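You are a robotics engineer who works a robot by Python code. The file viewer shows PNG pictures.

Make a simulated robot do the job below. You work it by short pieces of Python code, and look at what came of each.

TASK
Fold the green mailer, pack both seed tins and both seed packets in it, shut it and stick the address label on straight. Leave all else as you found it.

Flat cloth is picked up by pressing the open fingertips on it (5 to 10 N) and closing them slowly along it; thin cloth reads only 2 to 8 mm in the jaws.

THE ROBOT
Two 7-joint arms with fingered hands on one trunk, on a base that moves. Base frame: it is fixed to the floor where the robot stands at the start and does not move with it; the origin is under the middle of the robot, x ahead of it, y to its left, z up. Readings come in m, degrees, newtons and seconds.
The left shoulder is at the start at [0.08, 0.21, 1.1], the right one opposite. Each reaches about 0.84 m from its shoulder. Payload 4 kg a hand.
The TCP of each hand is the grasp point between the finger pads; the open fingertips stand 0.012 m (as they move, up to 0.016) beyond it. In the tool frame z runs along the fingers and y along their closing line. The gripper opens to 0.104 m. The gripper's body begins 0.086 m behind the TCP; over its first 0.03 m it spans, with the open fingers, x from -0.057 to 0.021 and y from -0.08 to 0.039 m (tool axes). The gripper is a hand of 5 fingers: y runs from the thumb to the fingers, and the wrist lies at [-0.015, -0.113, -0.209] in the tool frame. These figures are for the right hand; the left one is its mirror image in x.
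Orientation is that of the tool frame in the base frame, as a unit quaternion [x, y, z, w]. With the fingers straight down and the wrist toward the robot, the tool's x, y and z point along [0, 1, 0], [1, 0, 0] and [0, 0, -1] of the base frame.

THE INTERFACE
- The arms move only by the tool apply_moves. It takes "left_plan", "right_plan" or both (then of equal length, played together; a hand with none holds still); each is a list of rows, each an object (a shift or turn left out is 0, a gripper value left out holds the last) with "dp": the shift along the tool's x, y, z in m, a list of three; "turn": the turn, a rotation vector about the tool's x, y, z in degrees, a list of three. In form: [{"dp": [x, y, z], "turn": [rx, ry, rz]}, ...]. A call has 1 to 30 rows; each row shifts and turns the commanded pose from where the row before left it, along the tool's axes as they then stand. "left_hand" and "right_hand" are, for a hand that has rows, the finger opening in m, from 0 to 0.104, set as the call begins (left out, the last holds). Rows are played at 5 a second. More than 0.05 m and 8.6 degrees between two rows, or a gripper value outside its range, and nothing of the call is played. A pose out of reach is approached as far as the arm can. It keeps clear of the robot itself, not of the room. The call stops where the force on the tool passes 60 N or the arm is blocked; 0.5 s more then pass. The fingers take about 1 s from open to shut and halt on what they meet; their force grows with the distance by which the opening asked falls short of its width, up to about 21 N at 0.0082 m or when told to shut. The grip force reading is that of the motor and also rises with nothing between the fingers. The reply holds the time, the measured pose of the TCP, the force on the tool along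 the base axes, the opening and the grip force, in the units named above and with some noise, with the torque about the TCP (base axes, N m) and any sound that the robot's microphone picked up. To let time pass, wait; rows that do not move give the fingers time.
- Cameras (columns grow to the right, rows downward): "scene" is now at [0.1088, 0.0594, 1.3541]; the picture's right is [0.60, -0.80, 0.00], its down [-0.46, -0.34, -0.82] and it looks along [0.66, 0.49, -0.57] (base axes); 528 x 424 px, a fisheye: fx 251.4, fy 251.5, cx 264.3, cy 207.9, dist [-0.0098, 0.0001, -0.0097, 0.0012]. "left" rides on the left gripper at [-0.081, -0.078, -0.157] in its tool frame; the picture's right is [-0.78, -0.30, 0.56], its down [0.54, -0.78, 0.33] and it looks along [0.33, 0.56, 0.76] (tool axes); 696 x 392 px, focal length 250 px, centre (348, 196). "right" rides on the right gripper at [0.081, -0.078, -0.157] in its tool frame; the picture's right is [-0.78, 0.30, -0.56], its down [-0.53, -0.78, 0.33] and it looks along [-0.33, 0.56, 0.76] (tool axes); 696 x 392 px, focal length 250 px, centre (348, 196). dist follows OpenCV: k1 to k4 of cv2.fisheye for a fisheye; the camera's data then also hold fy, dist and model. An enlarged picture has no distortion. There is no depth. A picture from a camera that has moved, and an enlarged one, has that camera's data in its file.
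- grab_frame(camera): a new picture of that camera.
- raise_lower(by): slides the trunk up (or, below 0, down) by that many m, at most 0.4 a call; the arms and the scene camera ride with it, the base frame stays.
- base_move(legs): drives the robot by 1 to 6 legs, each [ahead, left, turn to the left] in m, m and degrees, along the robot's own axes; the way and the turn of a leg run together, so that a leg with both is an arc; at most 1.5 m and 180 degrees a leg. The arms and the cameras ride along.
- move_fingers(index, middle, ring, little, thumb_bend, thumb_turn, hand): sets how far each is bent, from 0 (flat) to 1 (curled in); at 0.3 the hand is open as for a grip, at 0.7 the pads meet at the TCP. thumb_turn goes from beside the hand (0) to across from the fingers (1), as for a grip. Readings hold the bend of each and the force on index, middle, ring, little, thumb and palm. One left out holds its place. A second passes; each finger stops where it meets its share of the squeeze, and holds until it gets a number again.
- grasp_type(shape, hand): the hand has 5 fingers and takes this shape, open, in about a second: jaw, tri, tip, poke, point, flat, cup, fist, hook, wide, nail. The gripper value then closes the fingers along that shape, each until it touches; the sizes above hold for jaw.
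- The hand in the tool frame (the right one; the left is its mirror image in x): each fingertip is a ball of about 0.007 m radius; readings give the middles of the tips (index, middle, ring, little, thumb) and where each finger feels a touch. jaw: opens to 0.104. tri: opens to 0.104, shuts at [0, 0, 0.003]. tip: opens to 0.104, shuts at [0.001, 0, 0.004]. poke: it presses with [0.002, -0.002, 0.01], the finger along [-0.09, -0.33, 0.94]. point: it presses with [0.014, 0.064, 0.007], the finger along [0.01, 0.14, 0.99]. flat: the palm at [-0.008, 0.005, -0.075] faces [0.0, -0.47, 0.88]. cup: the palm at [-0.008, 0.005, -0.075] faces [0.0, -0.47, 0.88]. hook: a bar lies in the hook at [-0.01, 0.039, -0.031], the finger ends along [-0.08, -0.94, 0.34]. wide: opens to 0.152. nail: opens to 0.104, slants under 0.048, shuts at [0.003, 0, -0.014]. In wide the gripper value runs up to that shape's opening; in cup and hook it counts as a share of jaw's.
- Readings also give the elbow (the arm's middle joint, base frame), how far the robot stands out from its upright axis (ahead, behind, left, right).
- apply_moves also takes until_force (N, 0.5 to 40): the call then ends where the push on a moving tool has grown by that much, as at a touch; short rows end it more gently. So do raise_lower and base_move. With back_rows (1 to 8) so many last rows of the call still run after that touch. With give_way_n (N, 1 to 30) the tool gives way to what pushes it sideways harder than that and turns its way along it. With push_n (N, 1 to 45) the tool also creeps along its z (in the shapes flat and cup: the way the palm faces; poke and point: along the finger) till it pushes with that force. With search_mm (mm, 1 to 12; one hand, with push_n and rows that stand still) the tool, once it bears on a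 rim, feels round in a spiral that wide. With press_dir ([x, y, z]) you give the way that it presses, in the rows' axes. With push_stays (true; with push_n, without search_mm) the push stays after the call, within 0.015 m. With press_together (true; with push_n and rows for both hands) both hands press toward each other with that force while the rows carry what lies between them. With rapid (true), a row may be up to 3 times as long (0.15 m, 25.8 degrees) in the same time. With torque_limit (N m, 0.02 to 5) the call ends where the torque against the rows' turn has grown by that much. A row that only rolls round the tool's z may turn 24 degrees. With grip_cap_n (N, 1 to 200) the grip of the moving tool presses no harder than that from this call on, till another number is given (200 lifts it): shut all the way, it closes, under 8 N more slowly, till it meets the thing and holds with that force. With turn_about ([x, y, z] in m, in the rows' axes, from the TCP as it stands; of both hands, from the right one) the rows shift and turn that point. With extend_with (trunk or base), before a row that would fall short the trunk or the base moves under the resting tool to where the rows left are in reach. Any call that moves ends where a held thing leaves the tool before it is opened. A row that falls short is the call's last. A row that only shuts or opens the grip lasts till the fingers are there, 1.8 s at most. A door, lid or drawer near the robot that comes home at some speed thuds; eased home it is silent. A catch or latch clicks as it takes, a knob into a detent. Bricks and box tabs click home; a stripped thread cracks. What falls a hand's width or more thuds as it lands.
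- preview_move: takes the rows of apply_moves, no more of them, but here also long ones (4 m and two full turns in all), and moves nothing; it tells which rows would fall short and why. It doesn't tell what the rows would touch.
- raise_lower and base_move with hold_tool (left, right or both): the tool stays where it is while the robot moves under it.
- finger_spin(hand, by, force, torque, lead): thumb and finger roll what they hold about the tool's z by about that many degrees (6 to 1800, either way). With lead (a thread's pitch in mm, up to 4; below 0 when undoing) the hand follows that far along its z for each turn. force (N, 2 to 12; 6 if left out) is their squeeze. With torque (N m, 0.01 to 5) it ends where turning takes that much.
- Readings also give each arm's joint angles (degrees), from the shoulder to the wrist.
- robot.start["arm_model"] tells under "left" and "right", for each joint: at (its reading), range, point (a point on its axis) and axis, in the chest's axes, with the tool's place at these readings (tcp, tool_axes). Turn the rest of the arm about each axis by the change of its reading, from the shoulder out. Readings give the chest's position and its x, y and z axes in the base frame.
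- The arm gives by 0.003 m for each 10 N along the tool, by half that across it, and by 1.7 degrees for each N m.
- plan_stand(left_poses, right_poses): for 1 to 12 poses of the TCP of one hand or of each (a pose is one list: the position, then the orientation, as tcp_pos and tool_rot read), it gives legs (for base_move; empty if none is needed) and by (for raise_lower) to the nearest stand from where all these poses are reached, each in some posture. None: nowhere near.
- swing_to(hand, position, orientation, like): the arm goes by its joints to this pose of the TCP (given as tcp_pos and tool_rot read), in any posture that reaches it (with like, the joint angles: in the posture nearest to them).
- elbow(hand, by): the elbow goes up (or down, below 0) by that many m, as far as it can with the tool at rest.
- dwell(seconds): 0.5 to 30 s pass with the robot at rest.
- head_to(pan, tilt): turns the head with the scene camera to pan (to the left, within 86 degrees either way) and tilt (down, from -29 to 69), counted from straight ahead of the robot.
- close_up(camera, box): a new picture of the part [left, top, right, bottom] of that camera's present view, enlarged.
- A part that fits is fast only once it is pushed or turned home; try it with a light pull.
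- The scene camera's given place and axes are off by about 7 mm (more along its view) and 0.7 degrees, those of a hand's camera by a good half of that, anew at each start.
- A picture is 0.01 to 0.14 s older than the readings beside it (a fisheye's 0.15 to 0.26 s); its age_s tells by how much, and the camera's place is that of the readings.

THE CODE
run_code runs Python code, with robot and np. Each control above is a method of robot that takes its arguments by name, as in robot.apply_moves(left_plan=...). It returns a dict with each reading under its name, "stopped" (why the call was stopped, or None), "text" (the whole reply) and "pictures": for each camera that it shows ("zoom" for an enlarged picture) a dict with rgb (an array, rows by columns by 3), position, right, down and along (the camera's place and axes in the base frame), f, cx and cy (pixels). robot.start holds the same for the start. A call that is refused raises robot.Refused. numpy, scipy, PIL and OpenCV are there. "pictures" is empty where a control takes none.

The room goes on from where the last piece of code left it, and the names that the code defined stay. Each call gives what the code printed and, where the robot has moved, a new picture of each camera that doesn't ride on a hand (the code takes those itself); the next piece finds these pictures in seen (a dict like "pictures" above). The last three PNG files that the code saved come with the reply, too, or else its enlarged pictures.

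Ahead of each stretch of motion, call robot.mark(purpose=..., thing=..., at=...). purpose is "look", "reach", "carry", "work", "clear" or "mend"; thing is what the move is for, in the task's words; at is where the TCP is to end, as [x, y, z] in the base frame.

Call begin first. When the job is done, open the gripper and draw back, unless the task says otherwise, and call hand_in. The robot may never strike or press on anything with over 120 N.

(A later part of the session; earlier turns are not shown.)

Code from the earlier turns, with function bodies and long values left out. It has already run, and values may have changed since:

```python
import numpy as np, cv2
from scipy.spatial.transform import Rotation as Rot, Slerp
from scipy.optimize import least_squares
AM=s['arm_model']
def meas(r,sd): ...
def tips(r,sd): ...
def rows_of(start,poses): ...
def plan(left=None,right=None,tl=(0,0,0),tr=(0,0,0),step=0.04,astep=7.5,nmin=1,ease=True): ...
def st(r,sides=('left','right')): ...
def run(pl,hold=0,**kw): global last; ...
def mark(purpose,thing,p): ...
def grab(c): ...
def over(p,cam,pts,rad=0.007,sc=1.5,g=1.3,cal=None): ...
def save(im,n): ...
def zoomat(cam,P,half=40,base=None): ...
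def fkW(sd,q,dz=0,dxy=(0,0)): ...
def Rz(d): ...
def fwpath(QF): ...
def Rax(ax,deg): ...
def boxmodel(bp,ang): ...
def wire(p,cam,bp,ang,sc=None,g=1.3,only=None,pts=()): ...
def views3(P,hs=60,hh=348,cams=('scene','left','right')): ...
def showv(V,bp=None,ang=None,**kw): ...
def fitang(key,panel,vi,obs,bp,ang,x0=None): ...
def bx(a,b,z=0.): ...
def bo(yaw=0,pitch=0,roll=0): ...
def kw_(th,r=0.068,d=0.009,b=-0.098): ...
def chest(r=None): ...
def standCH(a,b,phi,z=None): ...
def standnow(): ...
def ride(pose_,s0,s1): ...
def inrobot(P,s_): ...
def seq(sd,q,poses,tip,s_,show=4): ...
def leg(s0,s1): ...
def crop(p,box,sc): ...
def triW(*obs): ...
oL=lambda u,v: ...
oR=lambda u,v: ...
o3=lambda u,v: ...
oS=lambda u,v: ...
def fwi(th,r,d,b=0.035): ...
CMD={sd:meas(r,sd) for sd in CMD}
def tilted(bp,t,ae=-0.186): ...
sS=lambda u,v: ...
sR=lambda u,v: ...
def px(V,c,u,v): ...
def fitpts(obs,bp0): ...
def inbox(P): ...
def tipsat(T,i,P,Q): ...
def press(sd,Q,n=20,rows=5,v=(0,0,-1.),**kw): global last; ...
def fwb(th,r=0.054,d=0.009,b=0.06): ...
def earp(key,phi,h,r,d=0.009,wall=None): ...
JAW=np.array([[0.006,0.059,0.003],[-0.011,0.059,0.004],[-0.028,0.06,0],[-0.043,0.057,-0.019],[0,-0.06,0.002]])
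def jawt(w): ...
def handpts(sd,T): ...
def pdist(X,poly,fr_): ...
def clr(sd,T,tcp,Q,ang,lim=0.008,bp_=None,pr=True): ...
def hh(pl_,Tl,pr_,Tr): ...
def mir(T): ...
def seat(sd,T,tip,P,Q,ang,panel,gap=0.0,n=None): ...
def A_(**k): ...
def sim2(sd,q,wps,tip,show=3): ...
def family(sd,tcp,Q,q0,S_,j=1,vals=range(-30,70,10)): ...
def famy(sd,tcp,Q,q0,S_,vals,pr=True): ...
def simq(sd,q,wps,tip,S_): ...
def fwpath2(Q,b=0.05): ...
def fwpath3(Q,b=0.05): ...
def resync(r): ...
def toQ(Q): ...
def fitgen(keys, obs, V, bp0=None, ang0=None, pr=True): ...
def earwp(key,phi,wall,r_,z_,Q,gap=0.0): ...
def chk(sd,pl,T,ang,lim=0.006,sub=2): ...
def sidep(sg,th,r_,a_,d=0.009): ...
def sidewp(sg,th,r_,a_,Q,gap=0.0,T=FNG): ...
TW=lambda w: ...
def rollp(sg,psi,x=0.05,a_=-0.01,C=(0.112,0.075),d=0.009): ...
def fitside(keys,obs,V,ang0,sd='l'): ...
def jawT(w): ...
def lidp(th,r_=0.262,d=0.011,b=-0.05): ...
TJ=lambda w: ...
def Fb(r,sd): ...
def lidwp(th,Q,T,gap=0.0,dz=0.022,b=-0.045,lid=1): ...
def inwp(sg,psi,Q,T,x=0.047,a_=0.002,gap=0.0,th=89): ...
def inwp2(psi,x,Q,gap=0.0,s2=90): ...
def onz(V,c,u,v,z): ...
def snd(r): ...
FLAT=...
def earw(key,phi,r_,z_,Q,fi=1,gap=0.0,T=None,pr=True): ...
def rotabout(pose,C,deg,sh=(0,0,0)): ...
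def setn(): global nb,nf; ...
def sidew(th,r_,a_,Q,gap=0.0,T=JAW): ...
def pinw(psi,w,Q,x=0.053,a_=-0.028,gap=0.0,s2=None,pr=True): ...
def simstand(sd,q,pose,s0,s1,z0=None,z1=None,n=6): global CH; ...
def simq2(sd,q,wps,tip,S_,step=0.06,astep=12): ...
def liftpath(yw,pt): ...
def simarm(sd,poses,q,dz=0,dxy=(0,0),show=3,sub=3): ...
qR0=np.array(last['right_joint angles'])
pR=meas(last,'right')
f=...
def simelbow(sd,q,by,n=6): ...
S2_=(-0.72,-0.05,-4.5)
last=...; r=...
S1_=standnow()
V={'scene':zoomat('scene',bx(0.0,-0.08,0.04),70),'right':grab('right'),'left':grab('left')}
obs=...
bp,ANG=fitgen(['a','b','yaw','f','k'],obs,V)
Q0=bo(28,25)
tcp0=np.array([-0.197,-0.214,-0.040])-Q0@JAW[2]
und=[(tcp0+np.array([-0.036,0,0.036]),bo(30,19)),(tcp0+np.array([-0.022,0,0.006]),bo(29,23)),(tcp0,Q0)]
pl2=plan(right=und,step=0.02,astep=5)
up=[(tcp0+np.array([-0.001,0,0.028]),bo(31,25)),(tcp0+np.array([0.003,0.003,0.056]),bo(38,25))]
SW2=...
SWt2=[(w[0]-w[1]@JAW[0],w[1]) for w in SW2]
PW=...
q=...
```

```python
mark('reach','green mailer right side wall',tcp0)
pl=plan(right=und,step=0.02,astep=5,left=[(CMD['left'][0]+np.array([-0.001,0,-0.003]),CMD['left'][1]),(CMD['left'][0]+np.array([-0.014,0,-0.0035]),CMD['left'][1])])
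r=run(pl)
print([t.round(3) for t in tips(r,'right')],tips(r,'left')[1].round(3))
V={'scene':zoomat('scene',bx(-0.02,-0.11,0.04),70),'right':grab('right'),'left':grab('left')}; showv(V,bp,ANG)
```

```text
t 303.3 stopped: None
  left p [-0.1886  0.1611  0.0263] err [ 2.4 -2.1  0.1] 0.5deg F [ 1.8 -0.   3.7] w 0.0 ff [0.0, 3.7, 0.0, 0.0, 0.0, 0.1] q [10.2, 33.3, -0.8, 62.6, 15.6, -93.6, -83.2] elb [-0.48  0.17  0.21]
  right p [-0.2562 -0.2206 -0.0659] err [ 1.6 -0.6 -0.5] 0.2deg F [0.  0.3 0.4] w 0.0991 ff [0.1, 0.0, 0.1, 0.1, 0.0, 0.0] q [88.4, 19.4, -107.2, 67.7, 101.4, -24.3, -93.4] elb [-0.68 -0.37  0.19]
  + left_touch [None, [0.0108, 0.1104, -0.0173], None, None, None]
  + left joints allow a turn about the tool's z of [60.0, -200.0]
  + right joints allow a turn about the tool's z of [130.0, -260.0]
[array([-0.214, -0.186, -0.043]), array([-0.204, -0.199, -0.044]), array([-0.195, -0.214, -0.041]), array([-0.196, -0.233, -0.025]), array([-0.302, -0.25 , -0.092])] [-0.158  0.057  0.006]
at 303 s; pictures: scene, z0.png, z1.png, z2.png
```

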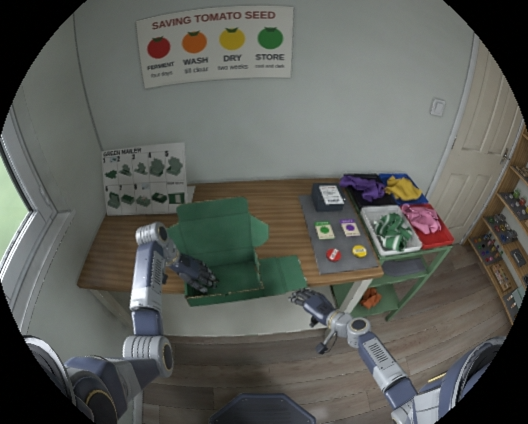

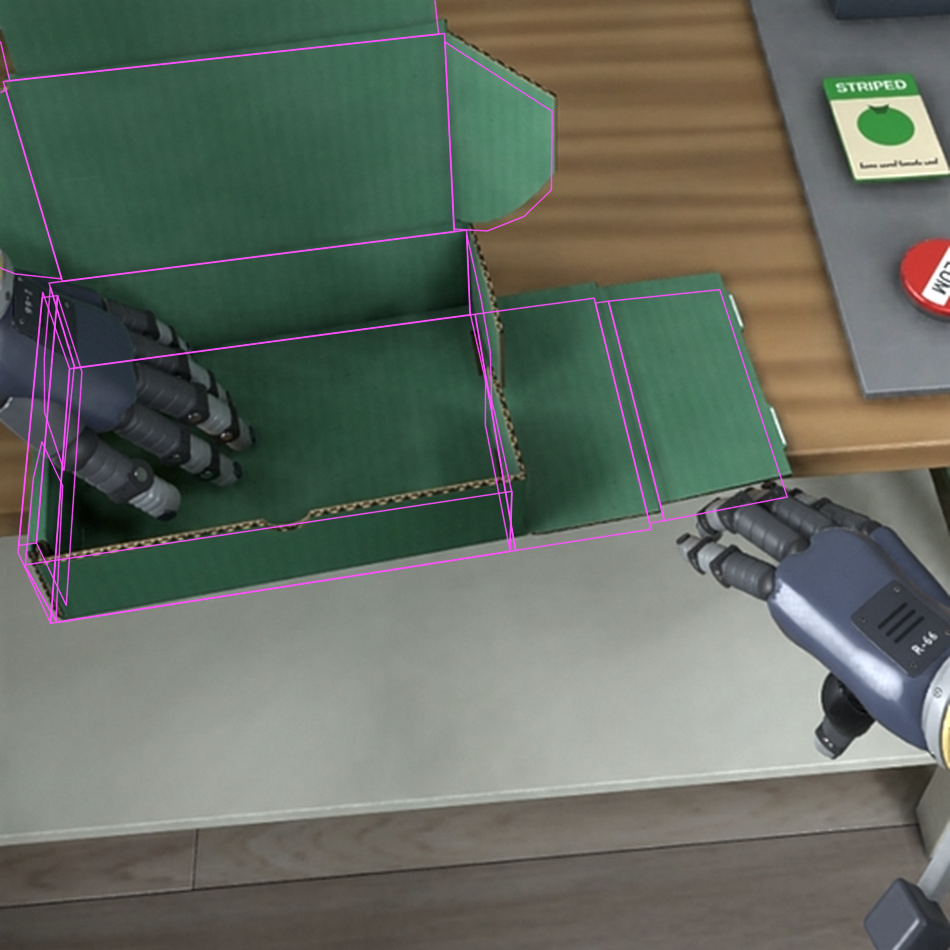

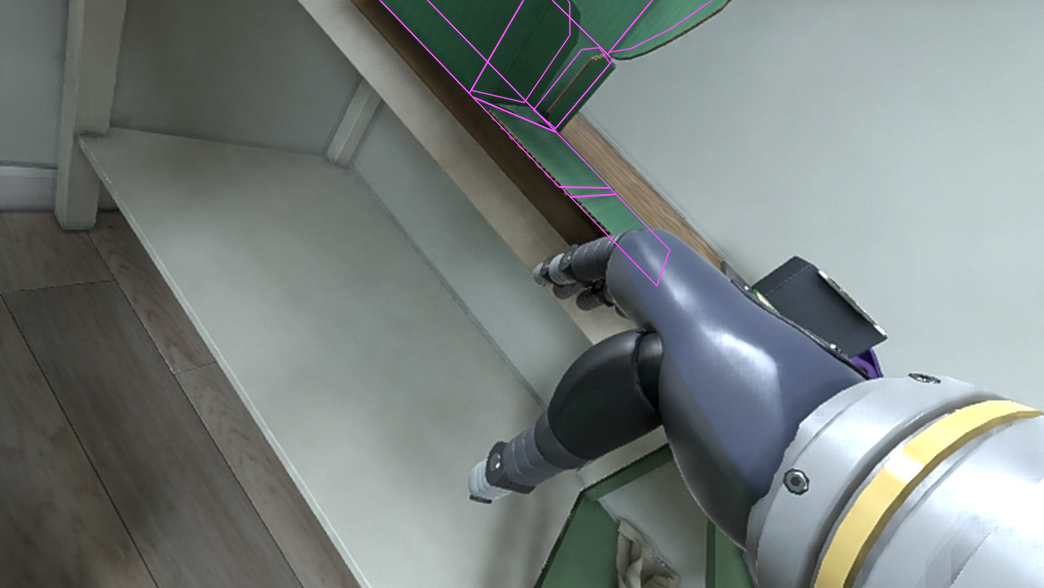

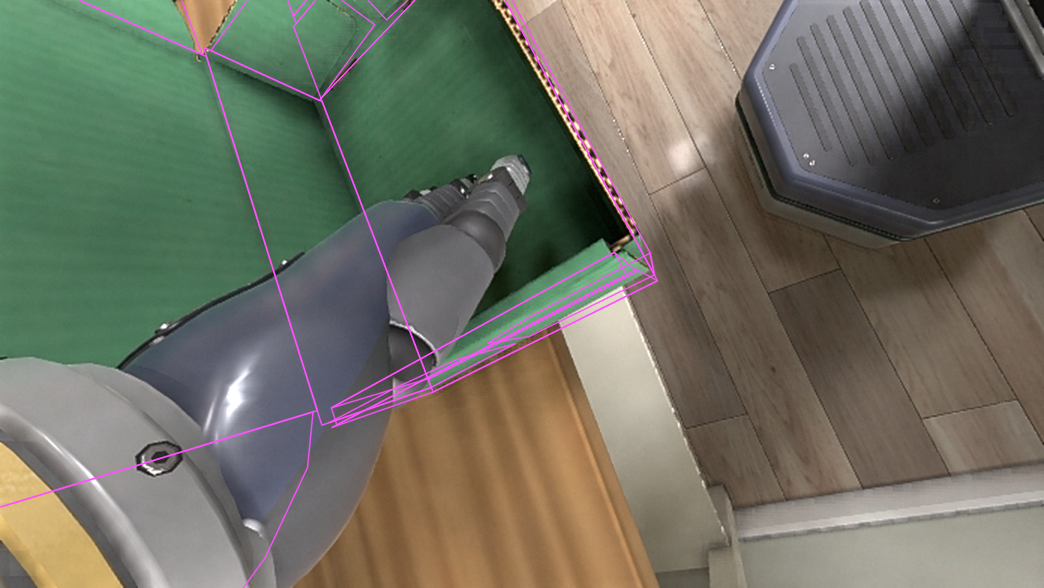

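```python
obs=[('Rk','scene',720,274),('Rf','scene',790,474),(('base',3),'scene',60,619),(('front',1,2),'scene',200,534),(('front',1),'scene',521,476),(('base',0,3),'scene',400,559),(('front',2),'left',637,233),
     (('lid',1),'scene',446,27),('kr','scene',478,352),(('s3r',0,1),'right',590,215)]
bp,ANG=fitgen(['a','b','yaw','f','k'],obs,V); setn(); print(bx(-0.0695,-0.232),bx(-0.0685,-0.262))
def rw(P,Q): return (np.array(P)-Q@JAW[2],Q)
up=[rw((-0.1955,-0.209,-0.015),bo(26,36)),rw((-0.1945,-0.206,0.009),bo(28,42)),rw((-0.178,-0.206,0.028),bo(35,42))]
for w in up:
    th=next(t for t in np.arange(0,60,1.) if clr('right',JAW,*w,A_(sr=t),0.05).get('s3r',(0,9))[1]>=0); print(th,clr('right',JAW,*w,A_(sr=th),0.015),[inbox(w[0]+w[1]@t).round(3) for t in JAW[:4]])
SW2=[sidew(*x) for x in ((35,0.112,-0.046,bo(46,38)),(50,0.118,-0.040,bo(58,30)),(65,0.122,-0.032,bo(68,24)),(80,0.124,-0.028,bo(76,19)),(90,0.125,-0.028,bo(80,18)))]
SWt2=[(w[0]-w[1]@JAW[0],w[1]) for w in SW2]
PW=[pinw(*x,pr=False) for x in ((30,0.075,bo(83,18)),(60,0.075,bo(85,20)),(90,0.065,bo(86,22)),(115,0.058,bo(86,16)),(135,0.048,bo(86,10)),(155,0.03,bo(86,6)))]
q=np.array(last['right_joint angles'])
for seg in (up,SWt2,PW): q,t=simq2('right',q,seg,np.zeros(3),S1_,step=0.02,astep=4); print(q.round(0),f(t))
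print(robot.preview_move(right_plan=rows_of(CMD['right'],plan(right=up+SWt2,step=0.025)['right']+PW))['text'][:300])
```

```text
{'a': -161.1, 'b': 32.6, 'yaw': 6.3, 'f': 84.7, 'k': 86.5} res [0.8, 0.6, 1.0, 0.3, 0.4, 0.5, 0.5, 0.3, 1.0, 1.2]
[-0.20451905 -0.20562176  0.        ] [-0.20020937 -0.23532743  0.        ]
4.0 {'s3r': ('l6', 0)} [array([-0.075, -0.205, -0.018]), array([-0.067, -0.22 , -0.019]), array([-0.061, -0.236, -0.015]), array([-0.067, -0.256, -0.001])]
13.0 {'sr': ('i7', 12), 's2r': ('i7', 8), 's3r': ('l6', 0)} [array([-0.074, -0.203,  0.006]), array([-0.066, -0.218,  0.005]), array([-0.06 , -0.233,  0.009]), array([-0.066, -0.254,  0.021])]
0.0 {'s3r': ('m7', 15)} [array([-0.062, -0.207,  0.025]), array([-0.051, -0.22 ,  0.024]), array([-0.043, -0.235,  0.028]), array([-0.047, -0.256,  0.04 ])]
35 [-0.046 -0.218  0.051] [-0.183 -0.19   0.051] {'s3r': ('i3', 0)}
50 [-0.04  -0.201  0.085] [-0.179 -0.171  0.085] {'s3r': ('i4', 0)}
65 [-0.032 -0.176  0.108] [-0.173 -0.146  0.108] {'s3r': ('i7', 0)}
80 [-0.028 -0.146  0.122] [-0.173 -0.116  0.122] {'s3r': ('i7', 0)}
90 [-0.028 -0.125  0.126] [-0.175 -0.095  0.126] {'s3r': ('i7', 0)}
[  74.   17.  -81.   59.  119.  -47. -117.] ey0.26 e0.000 q4 59 mg6 q2 9
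[ 27.  62. -81.  47. 121. -67. -90.] ey0.32 e0.000 q4 47 mg40 q2 22
[  5.  62. -84.  31. 117. -61. -90.] ey0.26 e0.000 q4 31 mg39 q2 59
every row is in reach
right fingertips at the last pose, as now bent (base frame): [[0.357, 0.61, 0.836], [0.371, 0.619, 0.835], [0.387, 0.625, 0.839], [0.403, 0.627, 0.858], [0.412, 0.506, 0.826]]
at 303 s; pictures: scene
```

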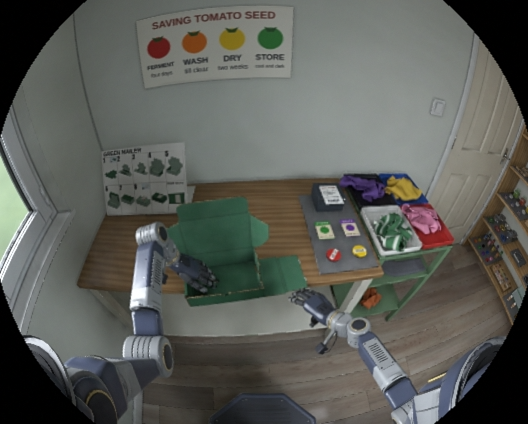

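```python
up=[rw((-0.1955,-0.209,-0.015),bo(27,33)),rw((-0.1945,-0.206,0.009),bo(30,38)),rw((-0.179,-0.206,0.028),bo(37,38))]
SW2[0]=sidew(35,0.112,-0.046,bo(47,35)); SWt2=[(w[0]-w[1]@JAW[0],w[1]) for w in SW2]
mark('work','green mailer right side wall',SWt2[-1][0])
r=press('left',CMD['left'][1],15,3)
r=run(plan(right=up+SWt2[:2],step=0.018,astep=4.5))
print([inbox(t).round(3) for t in tips(r,'right')],tips(r,'left')[1].round(3),Fb(r,'left'))
V={'scene':zoomat('scene',bx(-0.02,-0.09,0.04),62),'right':grab('right'),'left':grab('left')}; showv(V,bp,A_(sr=50))
```

```text
35 [-0.046 -0.22   0.05 ] [-0.183 -0.191  0.05 ] {'s3r': ('i3', 0)}
t 304.4 stopped: None
  left p [-0.188   0.1615  0.0238] err [0.8 0.4 5.6] 1.5deg F [ 1.5  0.8 11.2] w 0.0 ff [0.0, 11.2, 0.0, 0.1, 0.0, 0.1] q [10.5, 33.1, -0.3, 62.1, 16.7, -92.6, -84.1] elb [-0.48  0.17  0.21]
  + left_mean force [0.69, 1.64, 9.49]
  + left_still pressing with 15
  + left_touch [None, [0.01, 0.1087, -0.0168], None, None, None]
  + right_mean force [0.33, 0.19, 0.02]
  + left joints allow a turn about the tool's z of [60.0, -190.0]
t 307.1 stopped: None
  right p [-0.196  -0.2245  0.0577] err [-0.  -3.1 -0.1] 0.2deg F [-0.3 -0.6 -0.6] w 0.0986 ff [0.5, 0.5, 0.0, 0.0, 0.0, 0.0] q [50.9, 44.7, -81.2, 56.7, 120.3, -56.2, -96.3] elb [-0.56 -0.45  0.26]
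  + left_still pressing with 15
  + left_touch [None, [0.0107, 0.1075, -0.0169], None, None, None]
  + right_touch [[0.0115, 0.0642, -0.0008], [-0.0063, 0.0707, -0.0276], None, None, None]
  + right joints allow a turn about the tool's z of [40.0, -90.0]
[array([-0.041, -0.205,  0.083]), array([-0.026, -0.213,  0.084]), array([-0.012, -0.222,  0.087]), array([-0.006, -0.24 ,  0.103]), array([-0.09 , -0.296,  0.027])] [-0.155  0.055  0.005] [ 1.6 -1.1 14.6]
at 307 s; pictures: scene, z0.png, z1.png, z2.png
```

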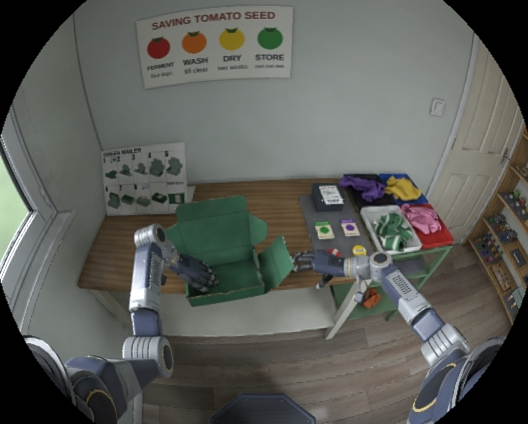

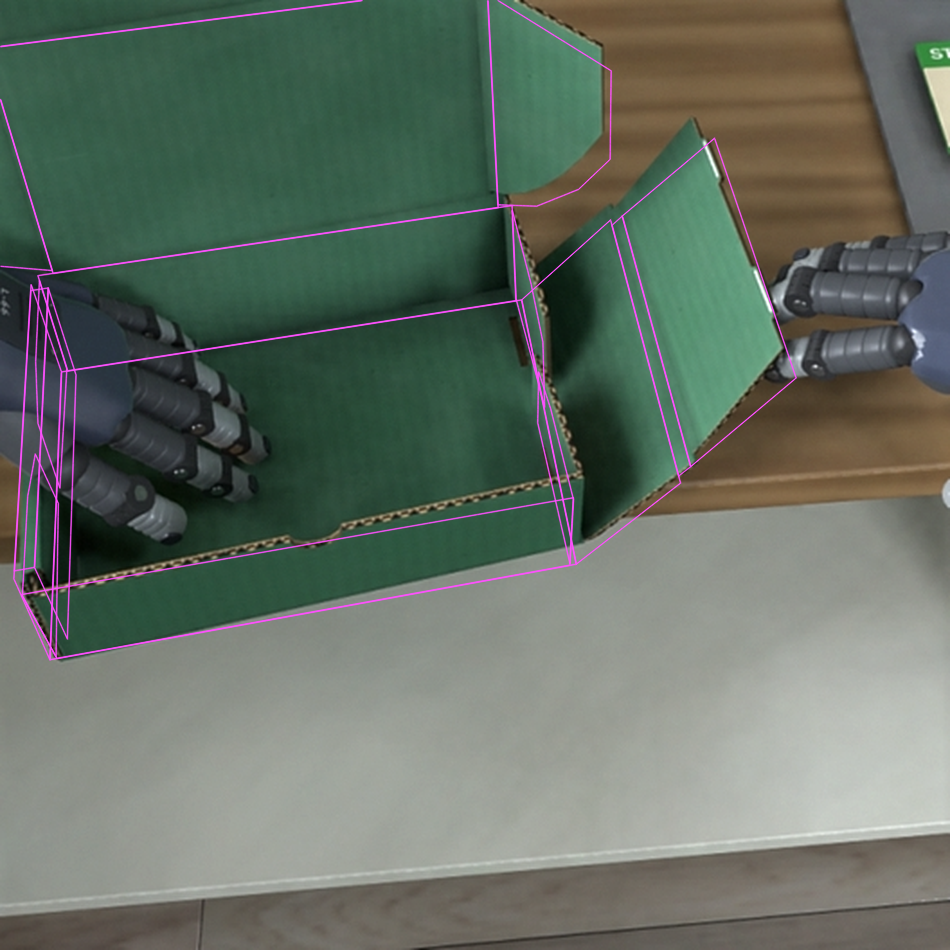

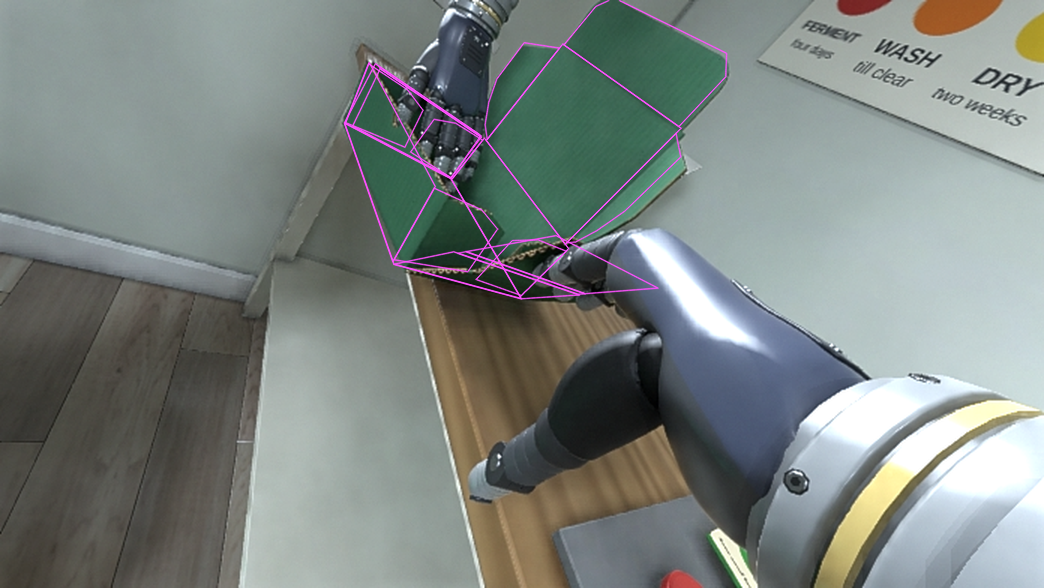

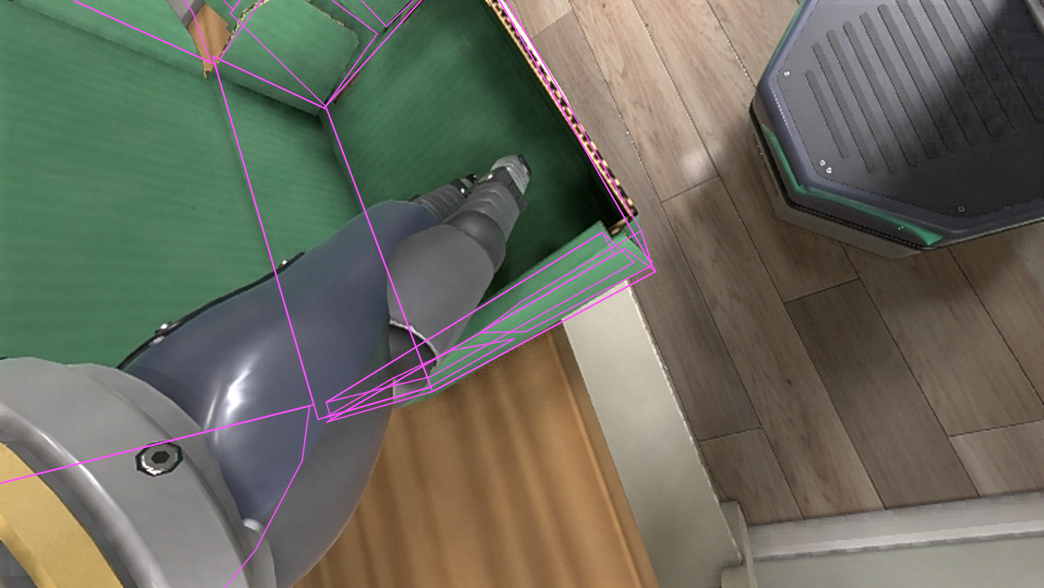

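```python
obs=[(('base',3),'scene',62,659),(('front',1,2),'scene',200,556),(('front',1),'scene',580,476),(('base',0,3),'scene',400,585),(('front',2),'left',634,213),(('base',3),'left',654,271),
     ('kr','scene',519,341),(('s3r',2),'scene',694,119),(('s3r',1),'scene',783,349),(('sr',1),'scene',676,479),(('base',0),'scene',584,542),(('front',1),'right',447,190),(('wr',4),'scene',602,47)]
bp,A1=fitgen(['a','b','yaw','f','k','sr','s3r','wr'],obs,V,ang0=A_(sr=48,s2r=3,s3r=3)); setn(); ANG.update(f=A1['f'],k=A1['k'],wr=A1['wr'])
SW2=[sidew(*x) for x in ((65,0.122,-0.032,bo(66,24)),(80,0.124,-0.028,bo(74,20)),(92,0.125,-0.028,bo(78,19)))]
SWt2=[(w[0]-w[1]@JAW[0],w[1]) for w in SW2]
PW=[pinw(*x) for x in ((30,0.075,bo(81,19)),(60,0.075,bo(83,21)),(90,0.065,bo(84,22)),(115,0.058,bo(84,16)),(135,0.048,bo(84,10)),(155,0.03,bo(84,6)))]
q=np.array(last['right_joint angles'])
for seg in (SWt2,PW): q,t=simq2('right',q,seg,np.zeros(3),S1_,step=0.02,astep=4); print(q.round(0),f(t))
print(hh(meas(last,'left'),FLAT,PW[2],jawT(0.065)))
```

```text
{'a': -157.1, 'b': 32.0, 'yaw': 8.4, 'f': 84.6, 'k': 85.0, 'sr': 53.2, 's3r': -4.1, 'wr': 38.8} res [1.0, 0.5, 1.0, 0.1, 1.4, 3.6, 1.5, 0.7, 0.3, 4.8, 1.5, 2.6, 0.0]
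65 [-0.032 -0.176  0.108] [-0.163 -0.146  0.108] {'s3r': ('i7', 0)}
80 [-0.028 -0.146  0.122] [-0.163 -0.117  0.122] {'s3r': ('i7', 0)}
92 [-0.028 -0.121  0.126] [-0.167 -0.092  0.126] {'s3r': ('i7', 0)}
30 0.075 idx [-0.028 -0.096  0.132] th [-0.035 -0.181  0.103] {'s3r': ('i7', 1)}
60 0.075 idx [-0.028 -0.071  0.115] th [-0.032 -0.156  0.083] {'s3r': ('i7', 1)}
90 0.065 idx [-0.028 -0.058  0.088] th [-0.03  -0.133  0.059] {'efr': ('t8', 11), 'sr': ('t8', 7), 's3r': ('m7', 0)}
115 0.058 idx [-0.028 -0.058  0.064] th [-0.029 -0.128  0.045] {'efr': ('t8', 7), 'sr': ('t8', 2), 's3r': ('m7', 1)}
135 0.048 idx [-0.028 -0.065  0.045] th [-0.029 -0.127  0.035] {'efr': ('t8', 6), 'sr': ('t8', 1), 's3r': ('m7', 0)}
155 0.03 idx [-0.028 -0.078  0.03 ] th [-0.027 -0.123  0.027] {'efr': ('t8', 2), 'sr': ('t8', -3), 's3r': ('m7', 0)}
[ 24.  62. -80.  43. 122. -68. -92.] ey0.34 e0.000 q4 43 mg42 q2 48
[  2.  62. -83.  26. 118. -62. -93.] ey0.25 e0.000 q4 26 mg38 q2 60
('i5', 'i7', 99)
at 307 s; pictures: none, as the robot has not moved
```

```python
r=run(plan(right=SWt2+[(PW[0][0]-PW[0][1]@np.array([0,0.012,0]),PW[0][1])],step=0.018,astep=4.5))
print([inbox(t).round(3) for t in tips(r,'right')],Fb(r,'right'))
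if not r['stopped']:
    mark('work','green mailer right inner wall',PW[2][0])
    r=run(plan(right=[PW[1],PW[2]],step=0.012),right_hand=0.068)
print([inbox(t).round(3) for t in tips(r,'right')],Fb(r,'right'),Fb(r,'left'))
V={'scene':zoomat('scene',bx(-0.02,-0.09,0.05),40),'right':zoomat('right',bx(-0.03,-0.09,0.05),200),'left':grab('left')}; showv(V,bp,A_(sr=90,s2r=50,s3r=40))
```

```text
t 309.5 stopped: None
  right p [-0.1656 -0.1262  0.1178] err [-0.3 -4.3  0.9] 0.3deg F [ 0.3 -5.2 -0.2] w 0.0978 ff [5.8, 0.1, 0.0, 0.1, 0.1, 0.0] q [21.7, 63.0, -78.4, 42.8, 121.0, -69.0, -90.8] elb [-0.43 -0.4   0.33]
  + left_still pressing with 15
  + left_touch [None, [0.0088, 0.1041, -0.0121], None, None, None]
  + right_touch [[0.0105, 0.0638, 0.008], None, None, None, None]
  + right joints allow a turn about the tool's z of [50.0, -30.0]
[array([-0.029, -0.101,  0.132]), array([-0.012, -0.1  ,  0.133]), array([ 0.005, -0.103,  0.137]), array([ 0.018, -0.114,  0.154]), array([-0.04 , -0.211,  0.098])] [-0.5 -5.2 -0.2]
t 311.6 stopped: None
  right p [-0.1707 -0.0693  0.0777] err [-1.9 -2.1  1. ] 0.3deg F [-0.4 -1.5  1.5] w 0.0664 ff [0.0, 2.0, 0.1, 0.5, 0.0, 0.0] q [10.1, 59.4, -74.9, 30.5, 124.9, -68.5, -100.4] elb [-0.42 -0.35  0.32]
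  + left_still pressing with 15
  + left_touch [None, [0.0102, 0.1074, -0.0154], None, None, None]
  + right_touch [None, [-0.0067, 0.0401, 0.0121], None, [-0.052, 0.0378, -0.048], None]
  + right joints allow a turn about the tool's z of [50.0, -10.0]
[array([-0.03 , -0.059,  0.089]), array([-0.014, -0.06 ,  0.089]), array([ 0.003, -0.063,  0.094]), array([ 0.017, -0.068,  0.106]), array([-0.031, -0.135,  0.059])] [-0.6 -1.4  1.5] [ 0.7  6.8 14.5]
at 312 s; pictures: scene, z0.png, z1.png, z2.png
```

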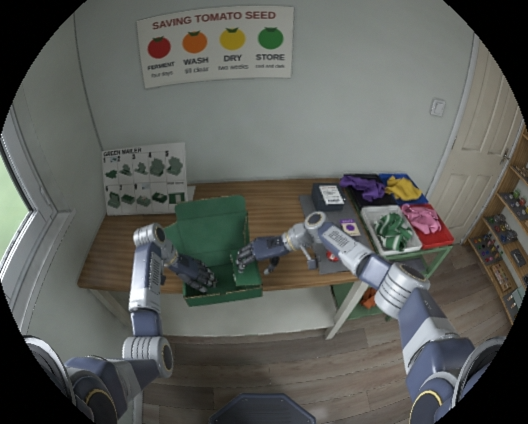

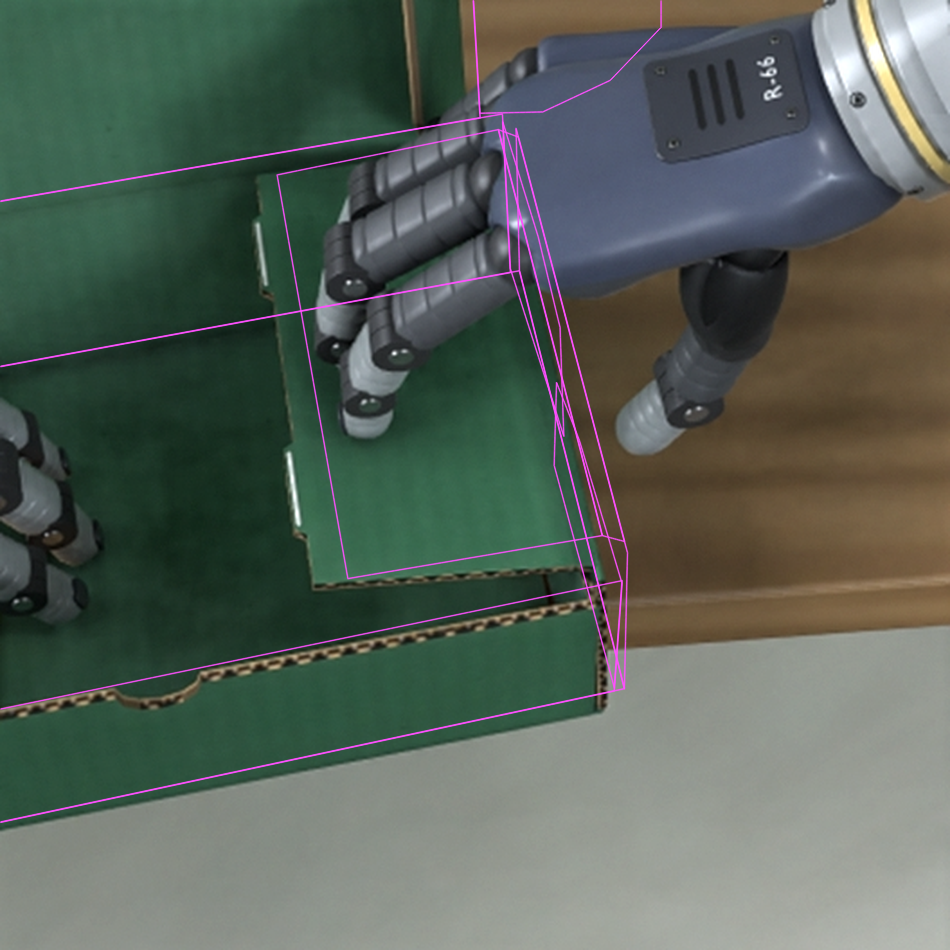

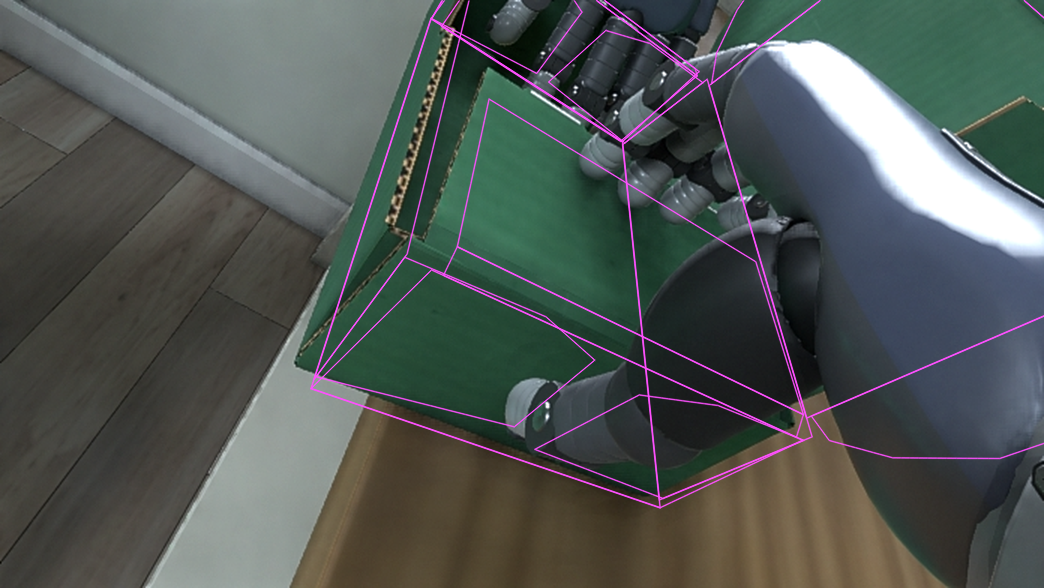

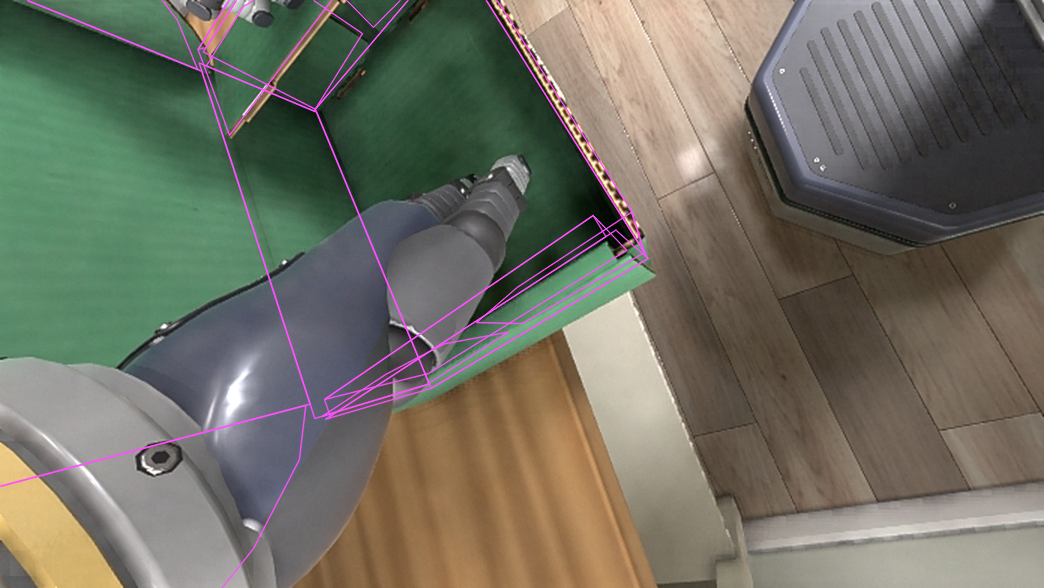

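```python
obs=[(('front',1,2),'scene',30,711),(('front',1),'scene',596,602),(('base',0,3),'scene',200,790),(('base',0),'scene',604,712),(('front',2),'left',640,238),(('base',3),'left',654,270),('kr','left',352,84),
     (('s3r',2),'scene',258,177),(('s3r',1),'scene',315,586),(('s3r',1),'right',486,70),(('s3r',2),'left',232,137),(('front',1),'right',391,224),(('base',0),'right',297,364),(('sr',1),'right',411,238),(('s2r',1),'right',427,238)]
bp,A1=fitgen(['a','b','yaw','f','sr','s2r','s3r'],obs,V,ang0=A_(sr=90,s2r=50,s3r=40)); setn(); ANG.update(f=A1['f'])
print([inbox(t).round(3) for t in tips(last,'right')])
V2={'scene':zoomat('scene',bx(0.0,-0.09,0.1),45),'left':zoomat('left',bx(0.02,-0.10,0.04),130),'right':zoomat('right',bx(-0.07,-0.1,0.06),70)}
for i,(c,p) in enumerate(V2.items()): save(over(p,c,[],sc=1.8 if c=='scene' else 1.5,g=2.0),'z%d.png'%i)
```

```text
{'a': -160.4, 'b': 37.2, 'yaw': 7.0, 'f': 84.9, 'sr': 91.2, 's2r': 121.6, 's3r': -43.0} res [0.6, 0.3, 0.4, 0.3, 1.9, 0.9, 2.3, 0.9, 0.8, 1.6, 1.2, 1.1, 1.5, 2.1, 2.0]
[array([-0.026, -0.065,  0.089]), array([-0.009, -0.066,  0.089]), array([ 0.007, -0.068,  0.094]), array([ 0.021, -0.073,  0.106]), array([-0.025, -0.141,  0.059])]
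at 312 s; pictures: z0.png, z1.png, z2.png
```

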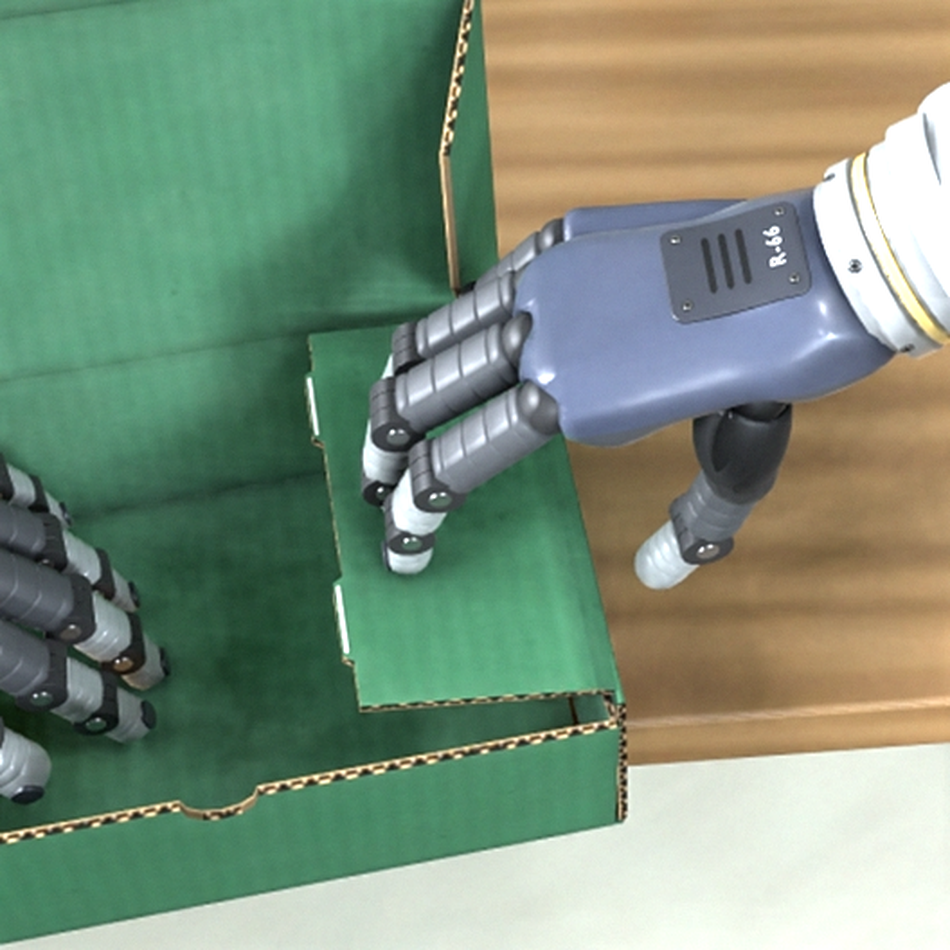

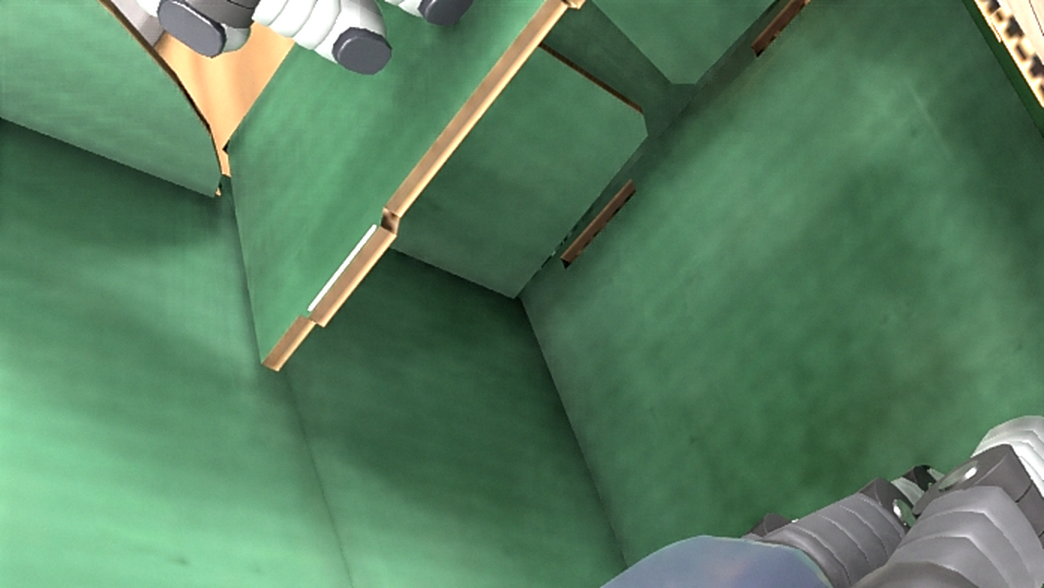

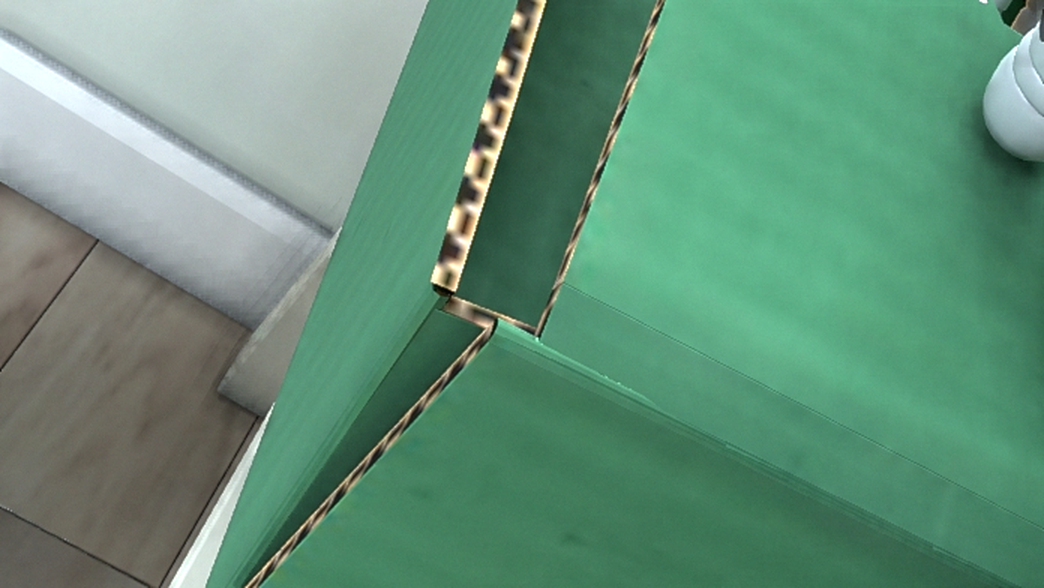

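```python
ANG.update(wr=100,efr=90,ekr=90)
def pinw2(psi,w,Q,x=0.054,a_=-0.026):
    T=jawT(w); s2=min(psi-4,112); a=A_(sr=90,s2r=s2,s3r=psi-s2)
    o,Rm=boxmodel(bp,a)[1]['s3r']; P=o+Rm@np.array([a_,-x,-0.0095]); tcp=P-Q@T[0]
    print(psi,w,'idx',inbox(P).round(3),'th',inbox(tcp+Q@T[4]).round(3),clr('right',T,tcp,Q,a,0.008)); return (tcp,Q)
P1=[pinw2(98,0.06,bo(85,20),0.05),pinw2(118,0.06,bo(85,16),0.053)]; P2=[pinw2(136,0.049,bo(85,11))]; P3=[pinw2(152,0.036,bo(85,7),0.056)]
q,t=simq2('right',np.array(last['right_joint angles']),P1+P2+P3+[(bx(-0.02,-0.1135,0.016),bo(85,5))],np.zeros(3),S1_,step=0.02,astep=4); print(q.round(0),f(t))
mark('work','green mailer right inner wall',P3[0][0])
for P,w in ((P1,0.06),(P2,0.049),(P3,0.036)):
    r=run(plan(right=P,step=0.009,astep=3,ease=False),right_hand=w); print([inbox(t).round(3) for t in tips(r,'right')],Fb(r,'right'),Fb(r,'left'))
    if r['stopped'] or max(r['right_finger forces'])>9: break
V={'scene':zoomat('scene',bx(-0.02,-0.09,0.05),34),'right':zoomat('right',bx(-0.04,-0.1,0.04),200),'left':zoomat('left',bx(0.0,-0.10,0.02),130)}; showv(V,bp,A_(sr=90,s2r=112,s3r=40))
```

```text
98 0.06 idx [-0.026 -0.058  0.075] th [-0.026 -0.129  0.051] {'efr': ('t8', 6), 'sr': ('t8', 3), 's3r': ('m7', 1), 'wr': ('l1', -6)}
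118 0.06 idx [-0.026 -0.058  0.054] th [-0.026 -0.131  0.034] {'efr': ('t8', 8), 'sr': ('t8', 5), 's3r': ('m7', 0), 'wr': ('l0', -1)}
136 0.049 idx [-0.026 -0.065  0.038] th [-0.026 -0.129  0.027] {'efr': ('t8', 6), 'sr': ('t8', 3), 's3r': ('m7', 0), 'wr': ('palm', 0)}
152 0.036 idx [-0.026 -0.075  0.026] th [-0.024 -0.126  0.02 ] {'efr': ('t8', 3), 'sr': ('t8', 0), 's3r': ('m7', 0), 'wr': ('palm', 2)}
[  2.  61. -82.  23. 118. -62. -95.] ey0.24 e0.000 q4 23 mg40 q2 59
t 313.1 stopped: None
  right p [-0.172  -0.0592  0.049 ] err [-0.1  1.1  1.2] 0.6deg F [0.1 0.8 2.3] w 0.0628 ff [0.3, 2.3, 0.0, 0.3, 0.0, 0.0] q [7.2, 58.8, -76.7, 29.7, 121.0, -64.2, -98.0] elb [-0.42 -0.33  0.32]
  + left_still pressing with 15
  + left_touch [None, [0.0108, 0.1079, -0.0159], None, None, None]
  + right_touch [[0.0051, 0.0337, 0.0092], [-0.0149, 0.038, 0.0114], None, [-0.0558, 0.0236, -0.0795], None]
  + right joints allow a turn about the tool's z of [40.0, -10.0]
[array([-0.026, -0.056,  0.055]), array([-0.009, -0.057,  0.056]), array([ 0.007, -0.061,  0.059]), array([ 0.021, -0.064,  0.072]), array([-0.027, -0.13 ,  0.036])] [0.2 0.8 2.3] [ 0.1  7.4 14.3]
t 314.1 stopped: None
  right p [-0.1702 -0.0638  0.0374] err [ 1.  -1.5  1. ] 0.6deg F [-0.4  0.4  2.3] w 0.0493 ff [1.4, 0.7, 0.3, 0.1, 2.0, 0.4] q [5.8, 60.3, -81.3, 29.0, 120.7, -61.7, -95.6] elb [-0.41 -0.33  0.32]
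  + left_still pressing with 15
  + left_touch [None, [0.0104, 0.1092, -0.0177], None, None, None]
  + right_touch [[0.0061, 0.0285, 0.0079], [-0.0108, 0.0294, 0.0075], [-0.0276, 0.027, 0.0043], None, [0.0008, -0.0237, 0.0038]]
  + right joints allow a turn about the tool's z of [40.0, -10.0]
[array([-0.026, -0.066,  0.04 ]), array([-0.008, -0.066,  0.04 ]), array([ 0.007, -0.07 ,  0.044]), array([ 0.023, -0.075,  0.056]), array([-0.024, -0.128,  0.029])] [-0.3  0.4  2.3] [-0.4  6.  14.9]
t 315.1 stopped: None
  right p [-0.1696 -0.0685  0.0285] err [ 0.6 -3.   1.7] 0.4deg F [-0.2 -4.1  4.7] w 0.0402 ff [1.9, 0.4, 0.1, 0.0, 8.0, 0.0] q [4.5, 61.2, -83.2, 28.6, 118.2, -60.7, -92.5] elb [-0.4  -0.32  0.33]
  + left_still pressing with 15
  + left_touch [None, [0.0092, 0.108, -0.0162], None, None, None]
  + right_touch [[0.0055, 0.0196, 0.0059], [-0.0111, 0.0206, 0.0063], None, None, [0.0012, -0.0179, 0.0035]]
  + right joints allow a turn about the tool's z of [40.0, -10.0]
[array([-0.026, -0.08 ,  0.028]), array([-0.008, -0.077,  0.028]), array([ 0.006, -0.078,  0.032]), array([ 0.024, -0.083,  0.044]), array([-0.025, -0.127,  0.024])] [-0.7 -4.1  4.7] [ 0.1  7.1 16.3]
at 316 s; pictures: scene, z0.png, z1.png, z2.png
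```

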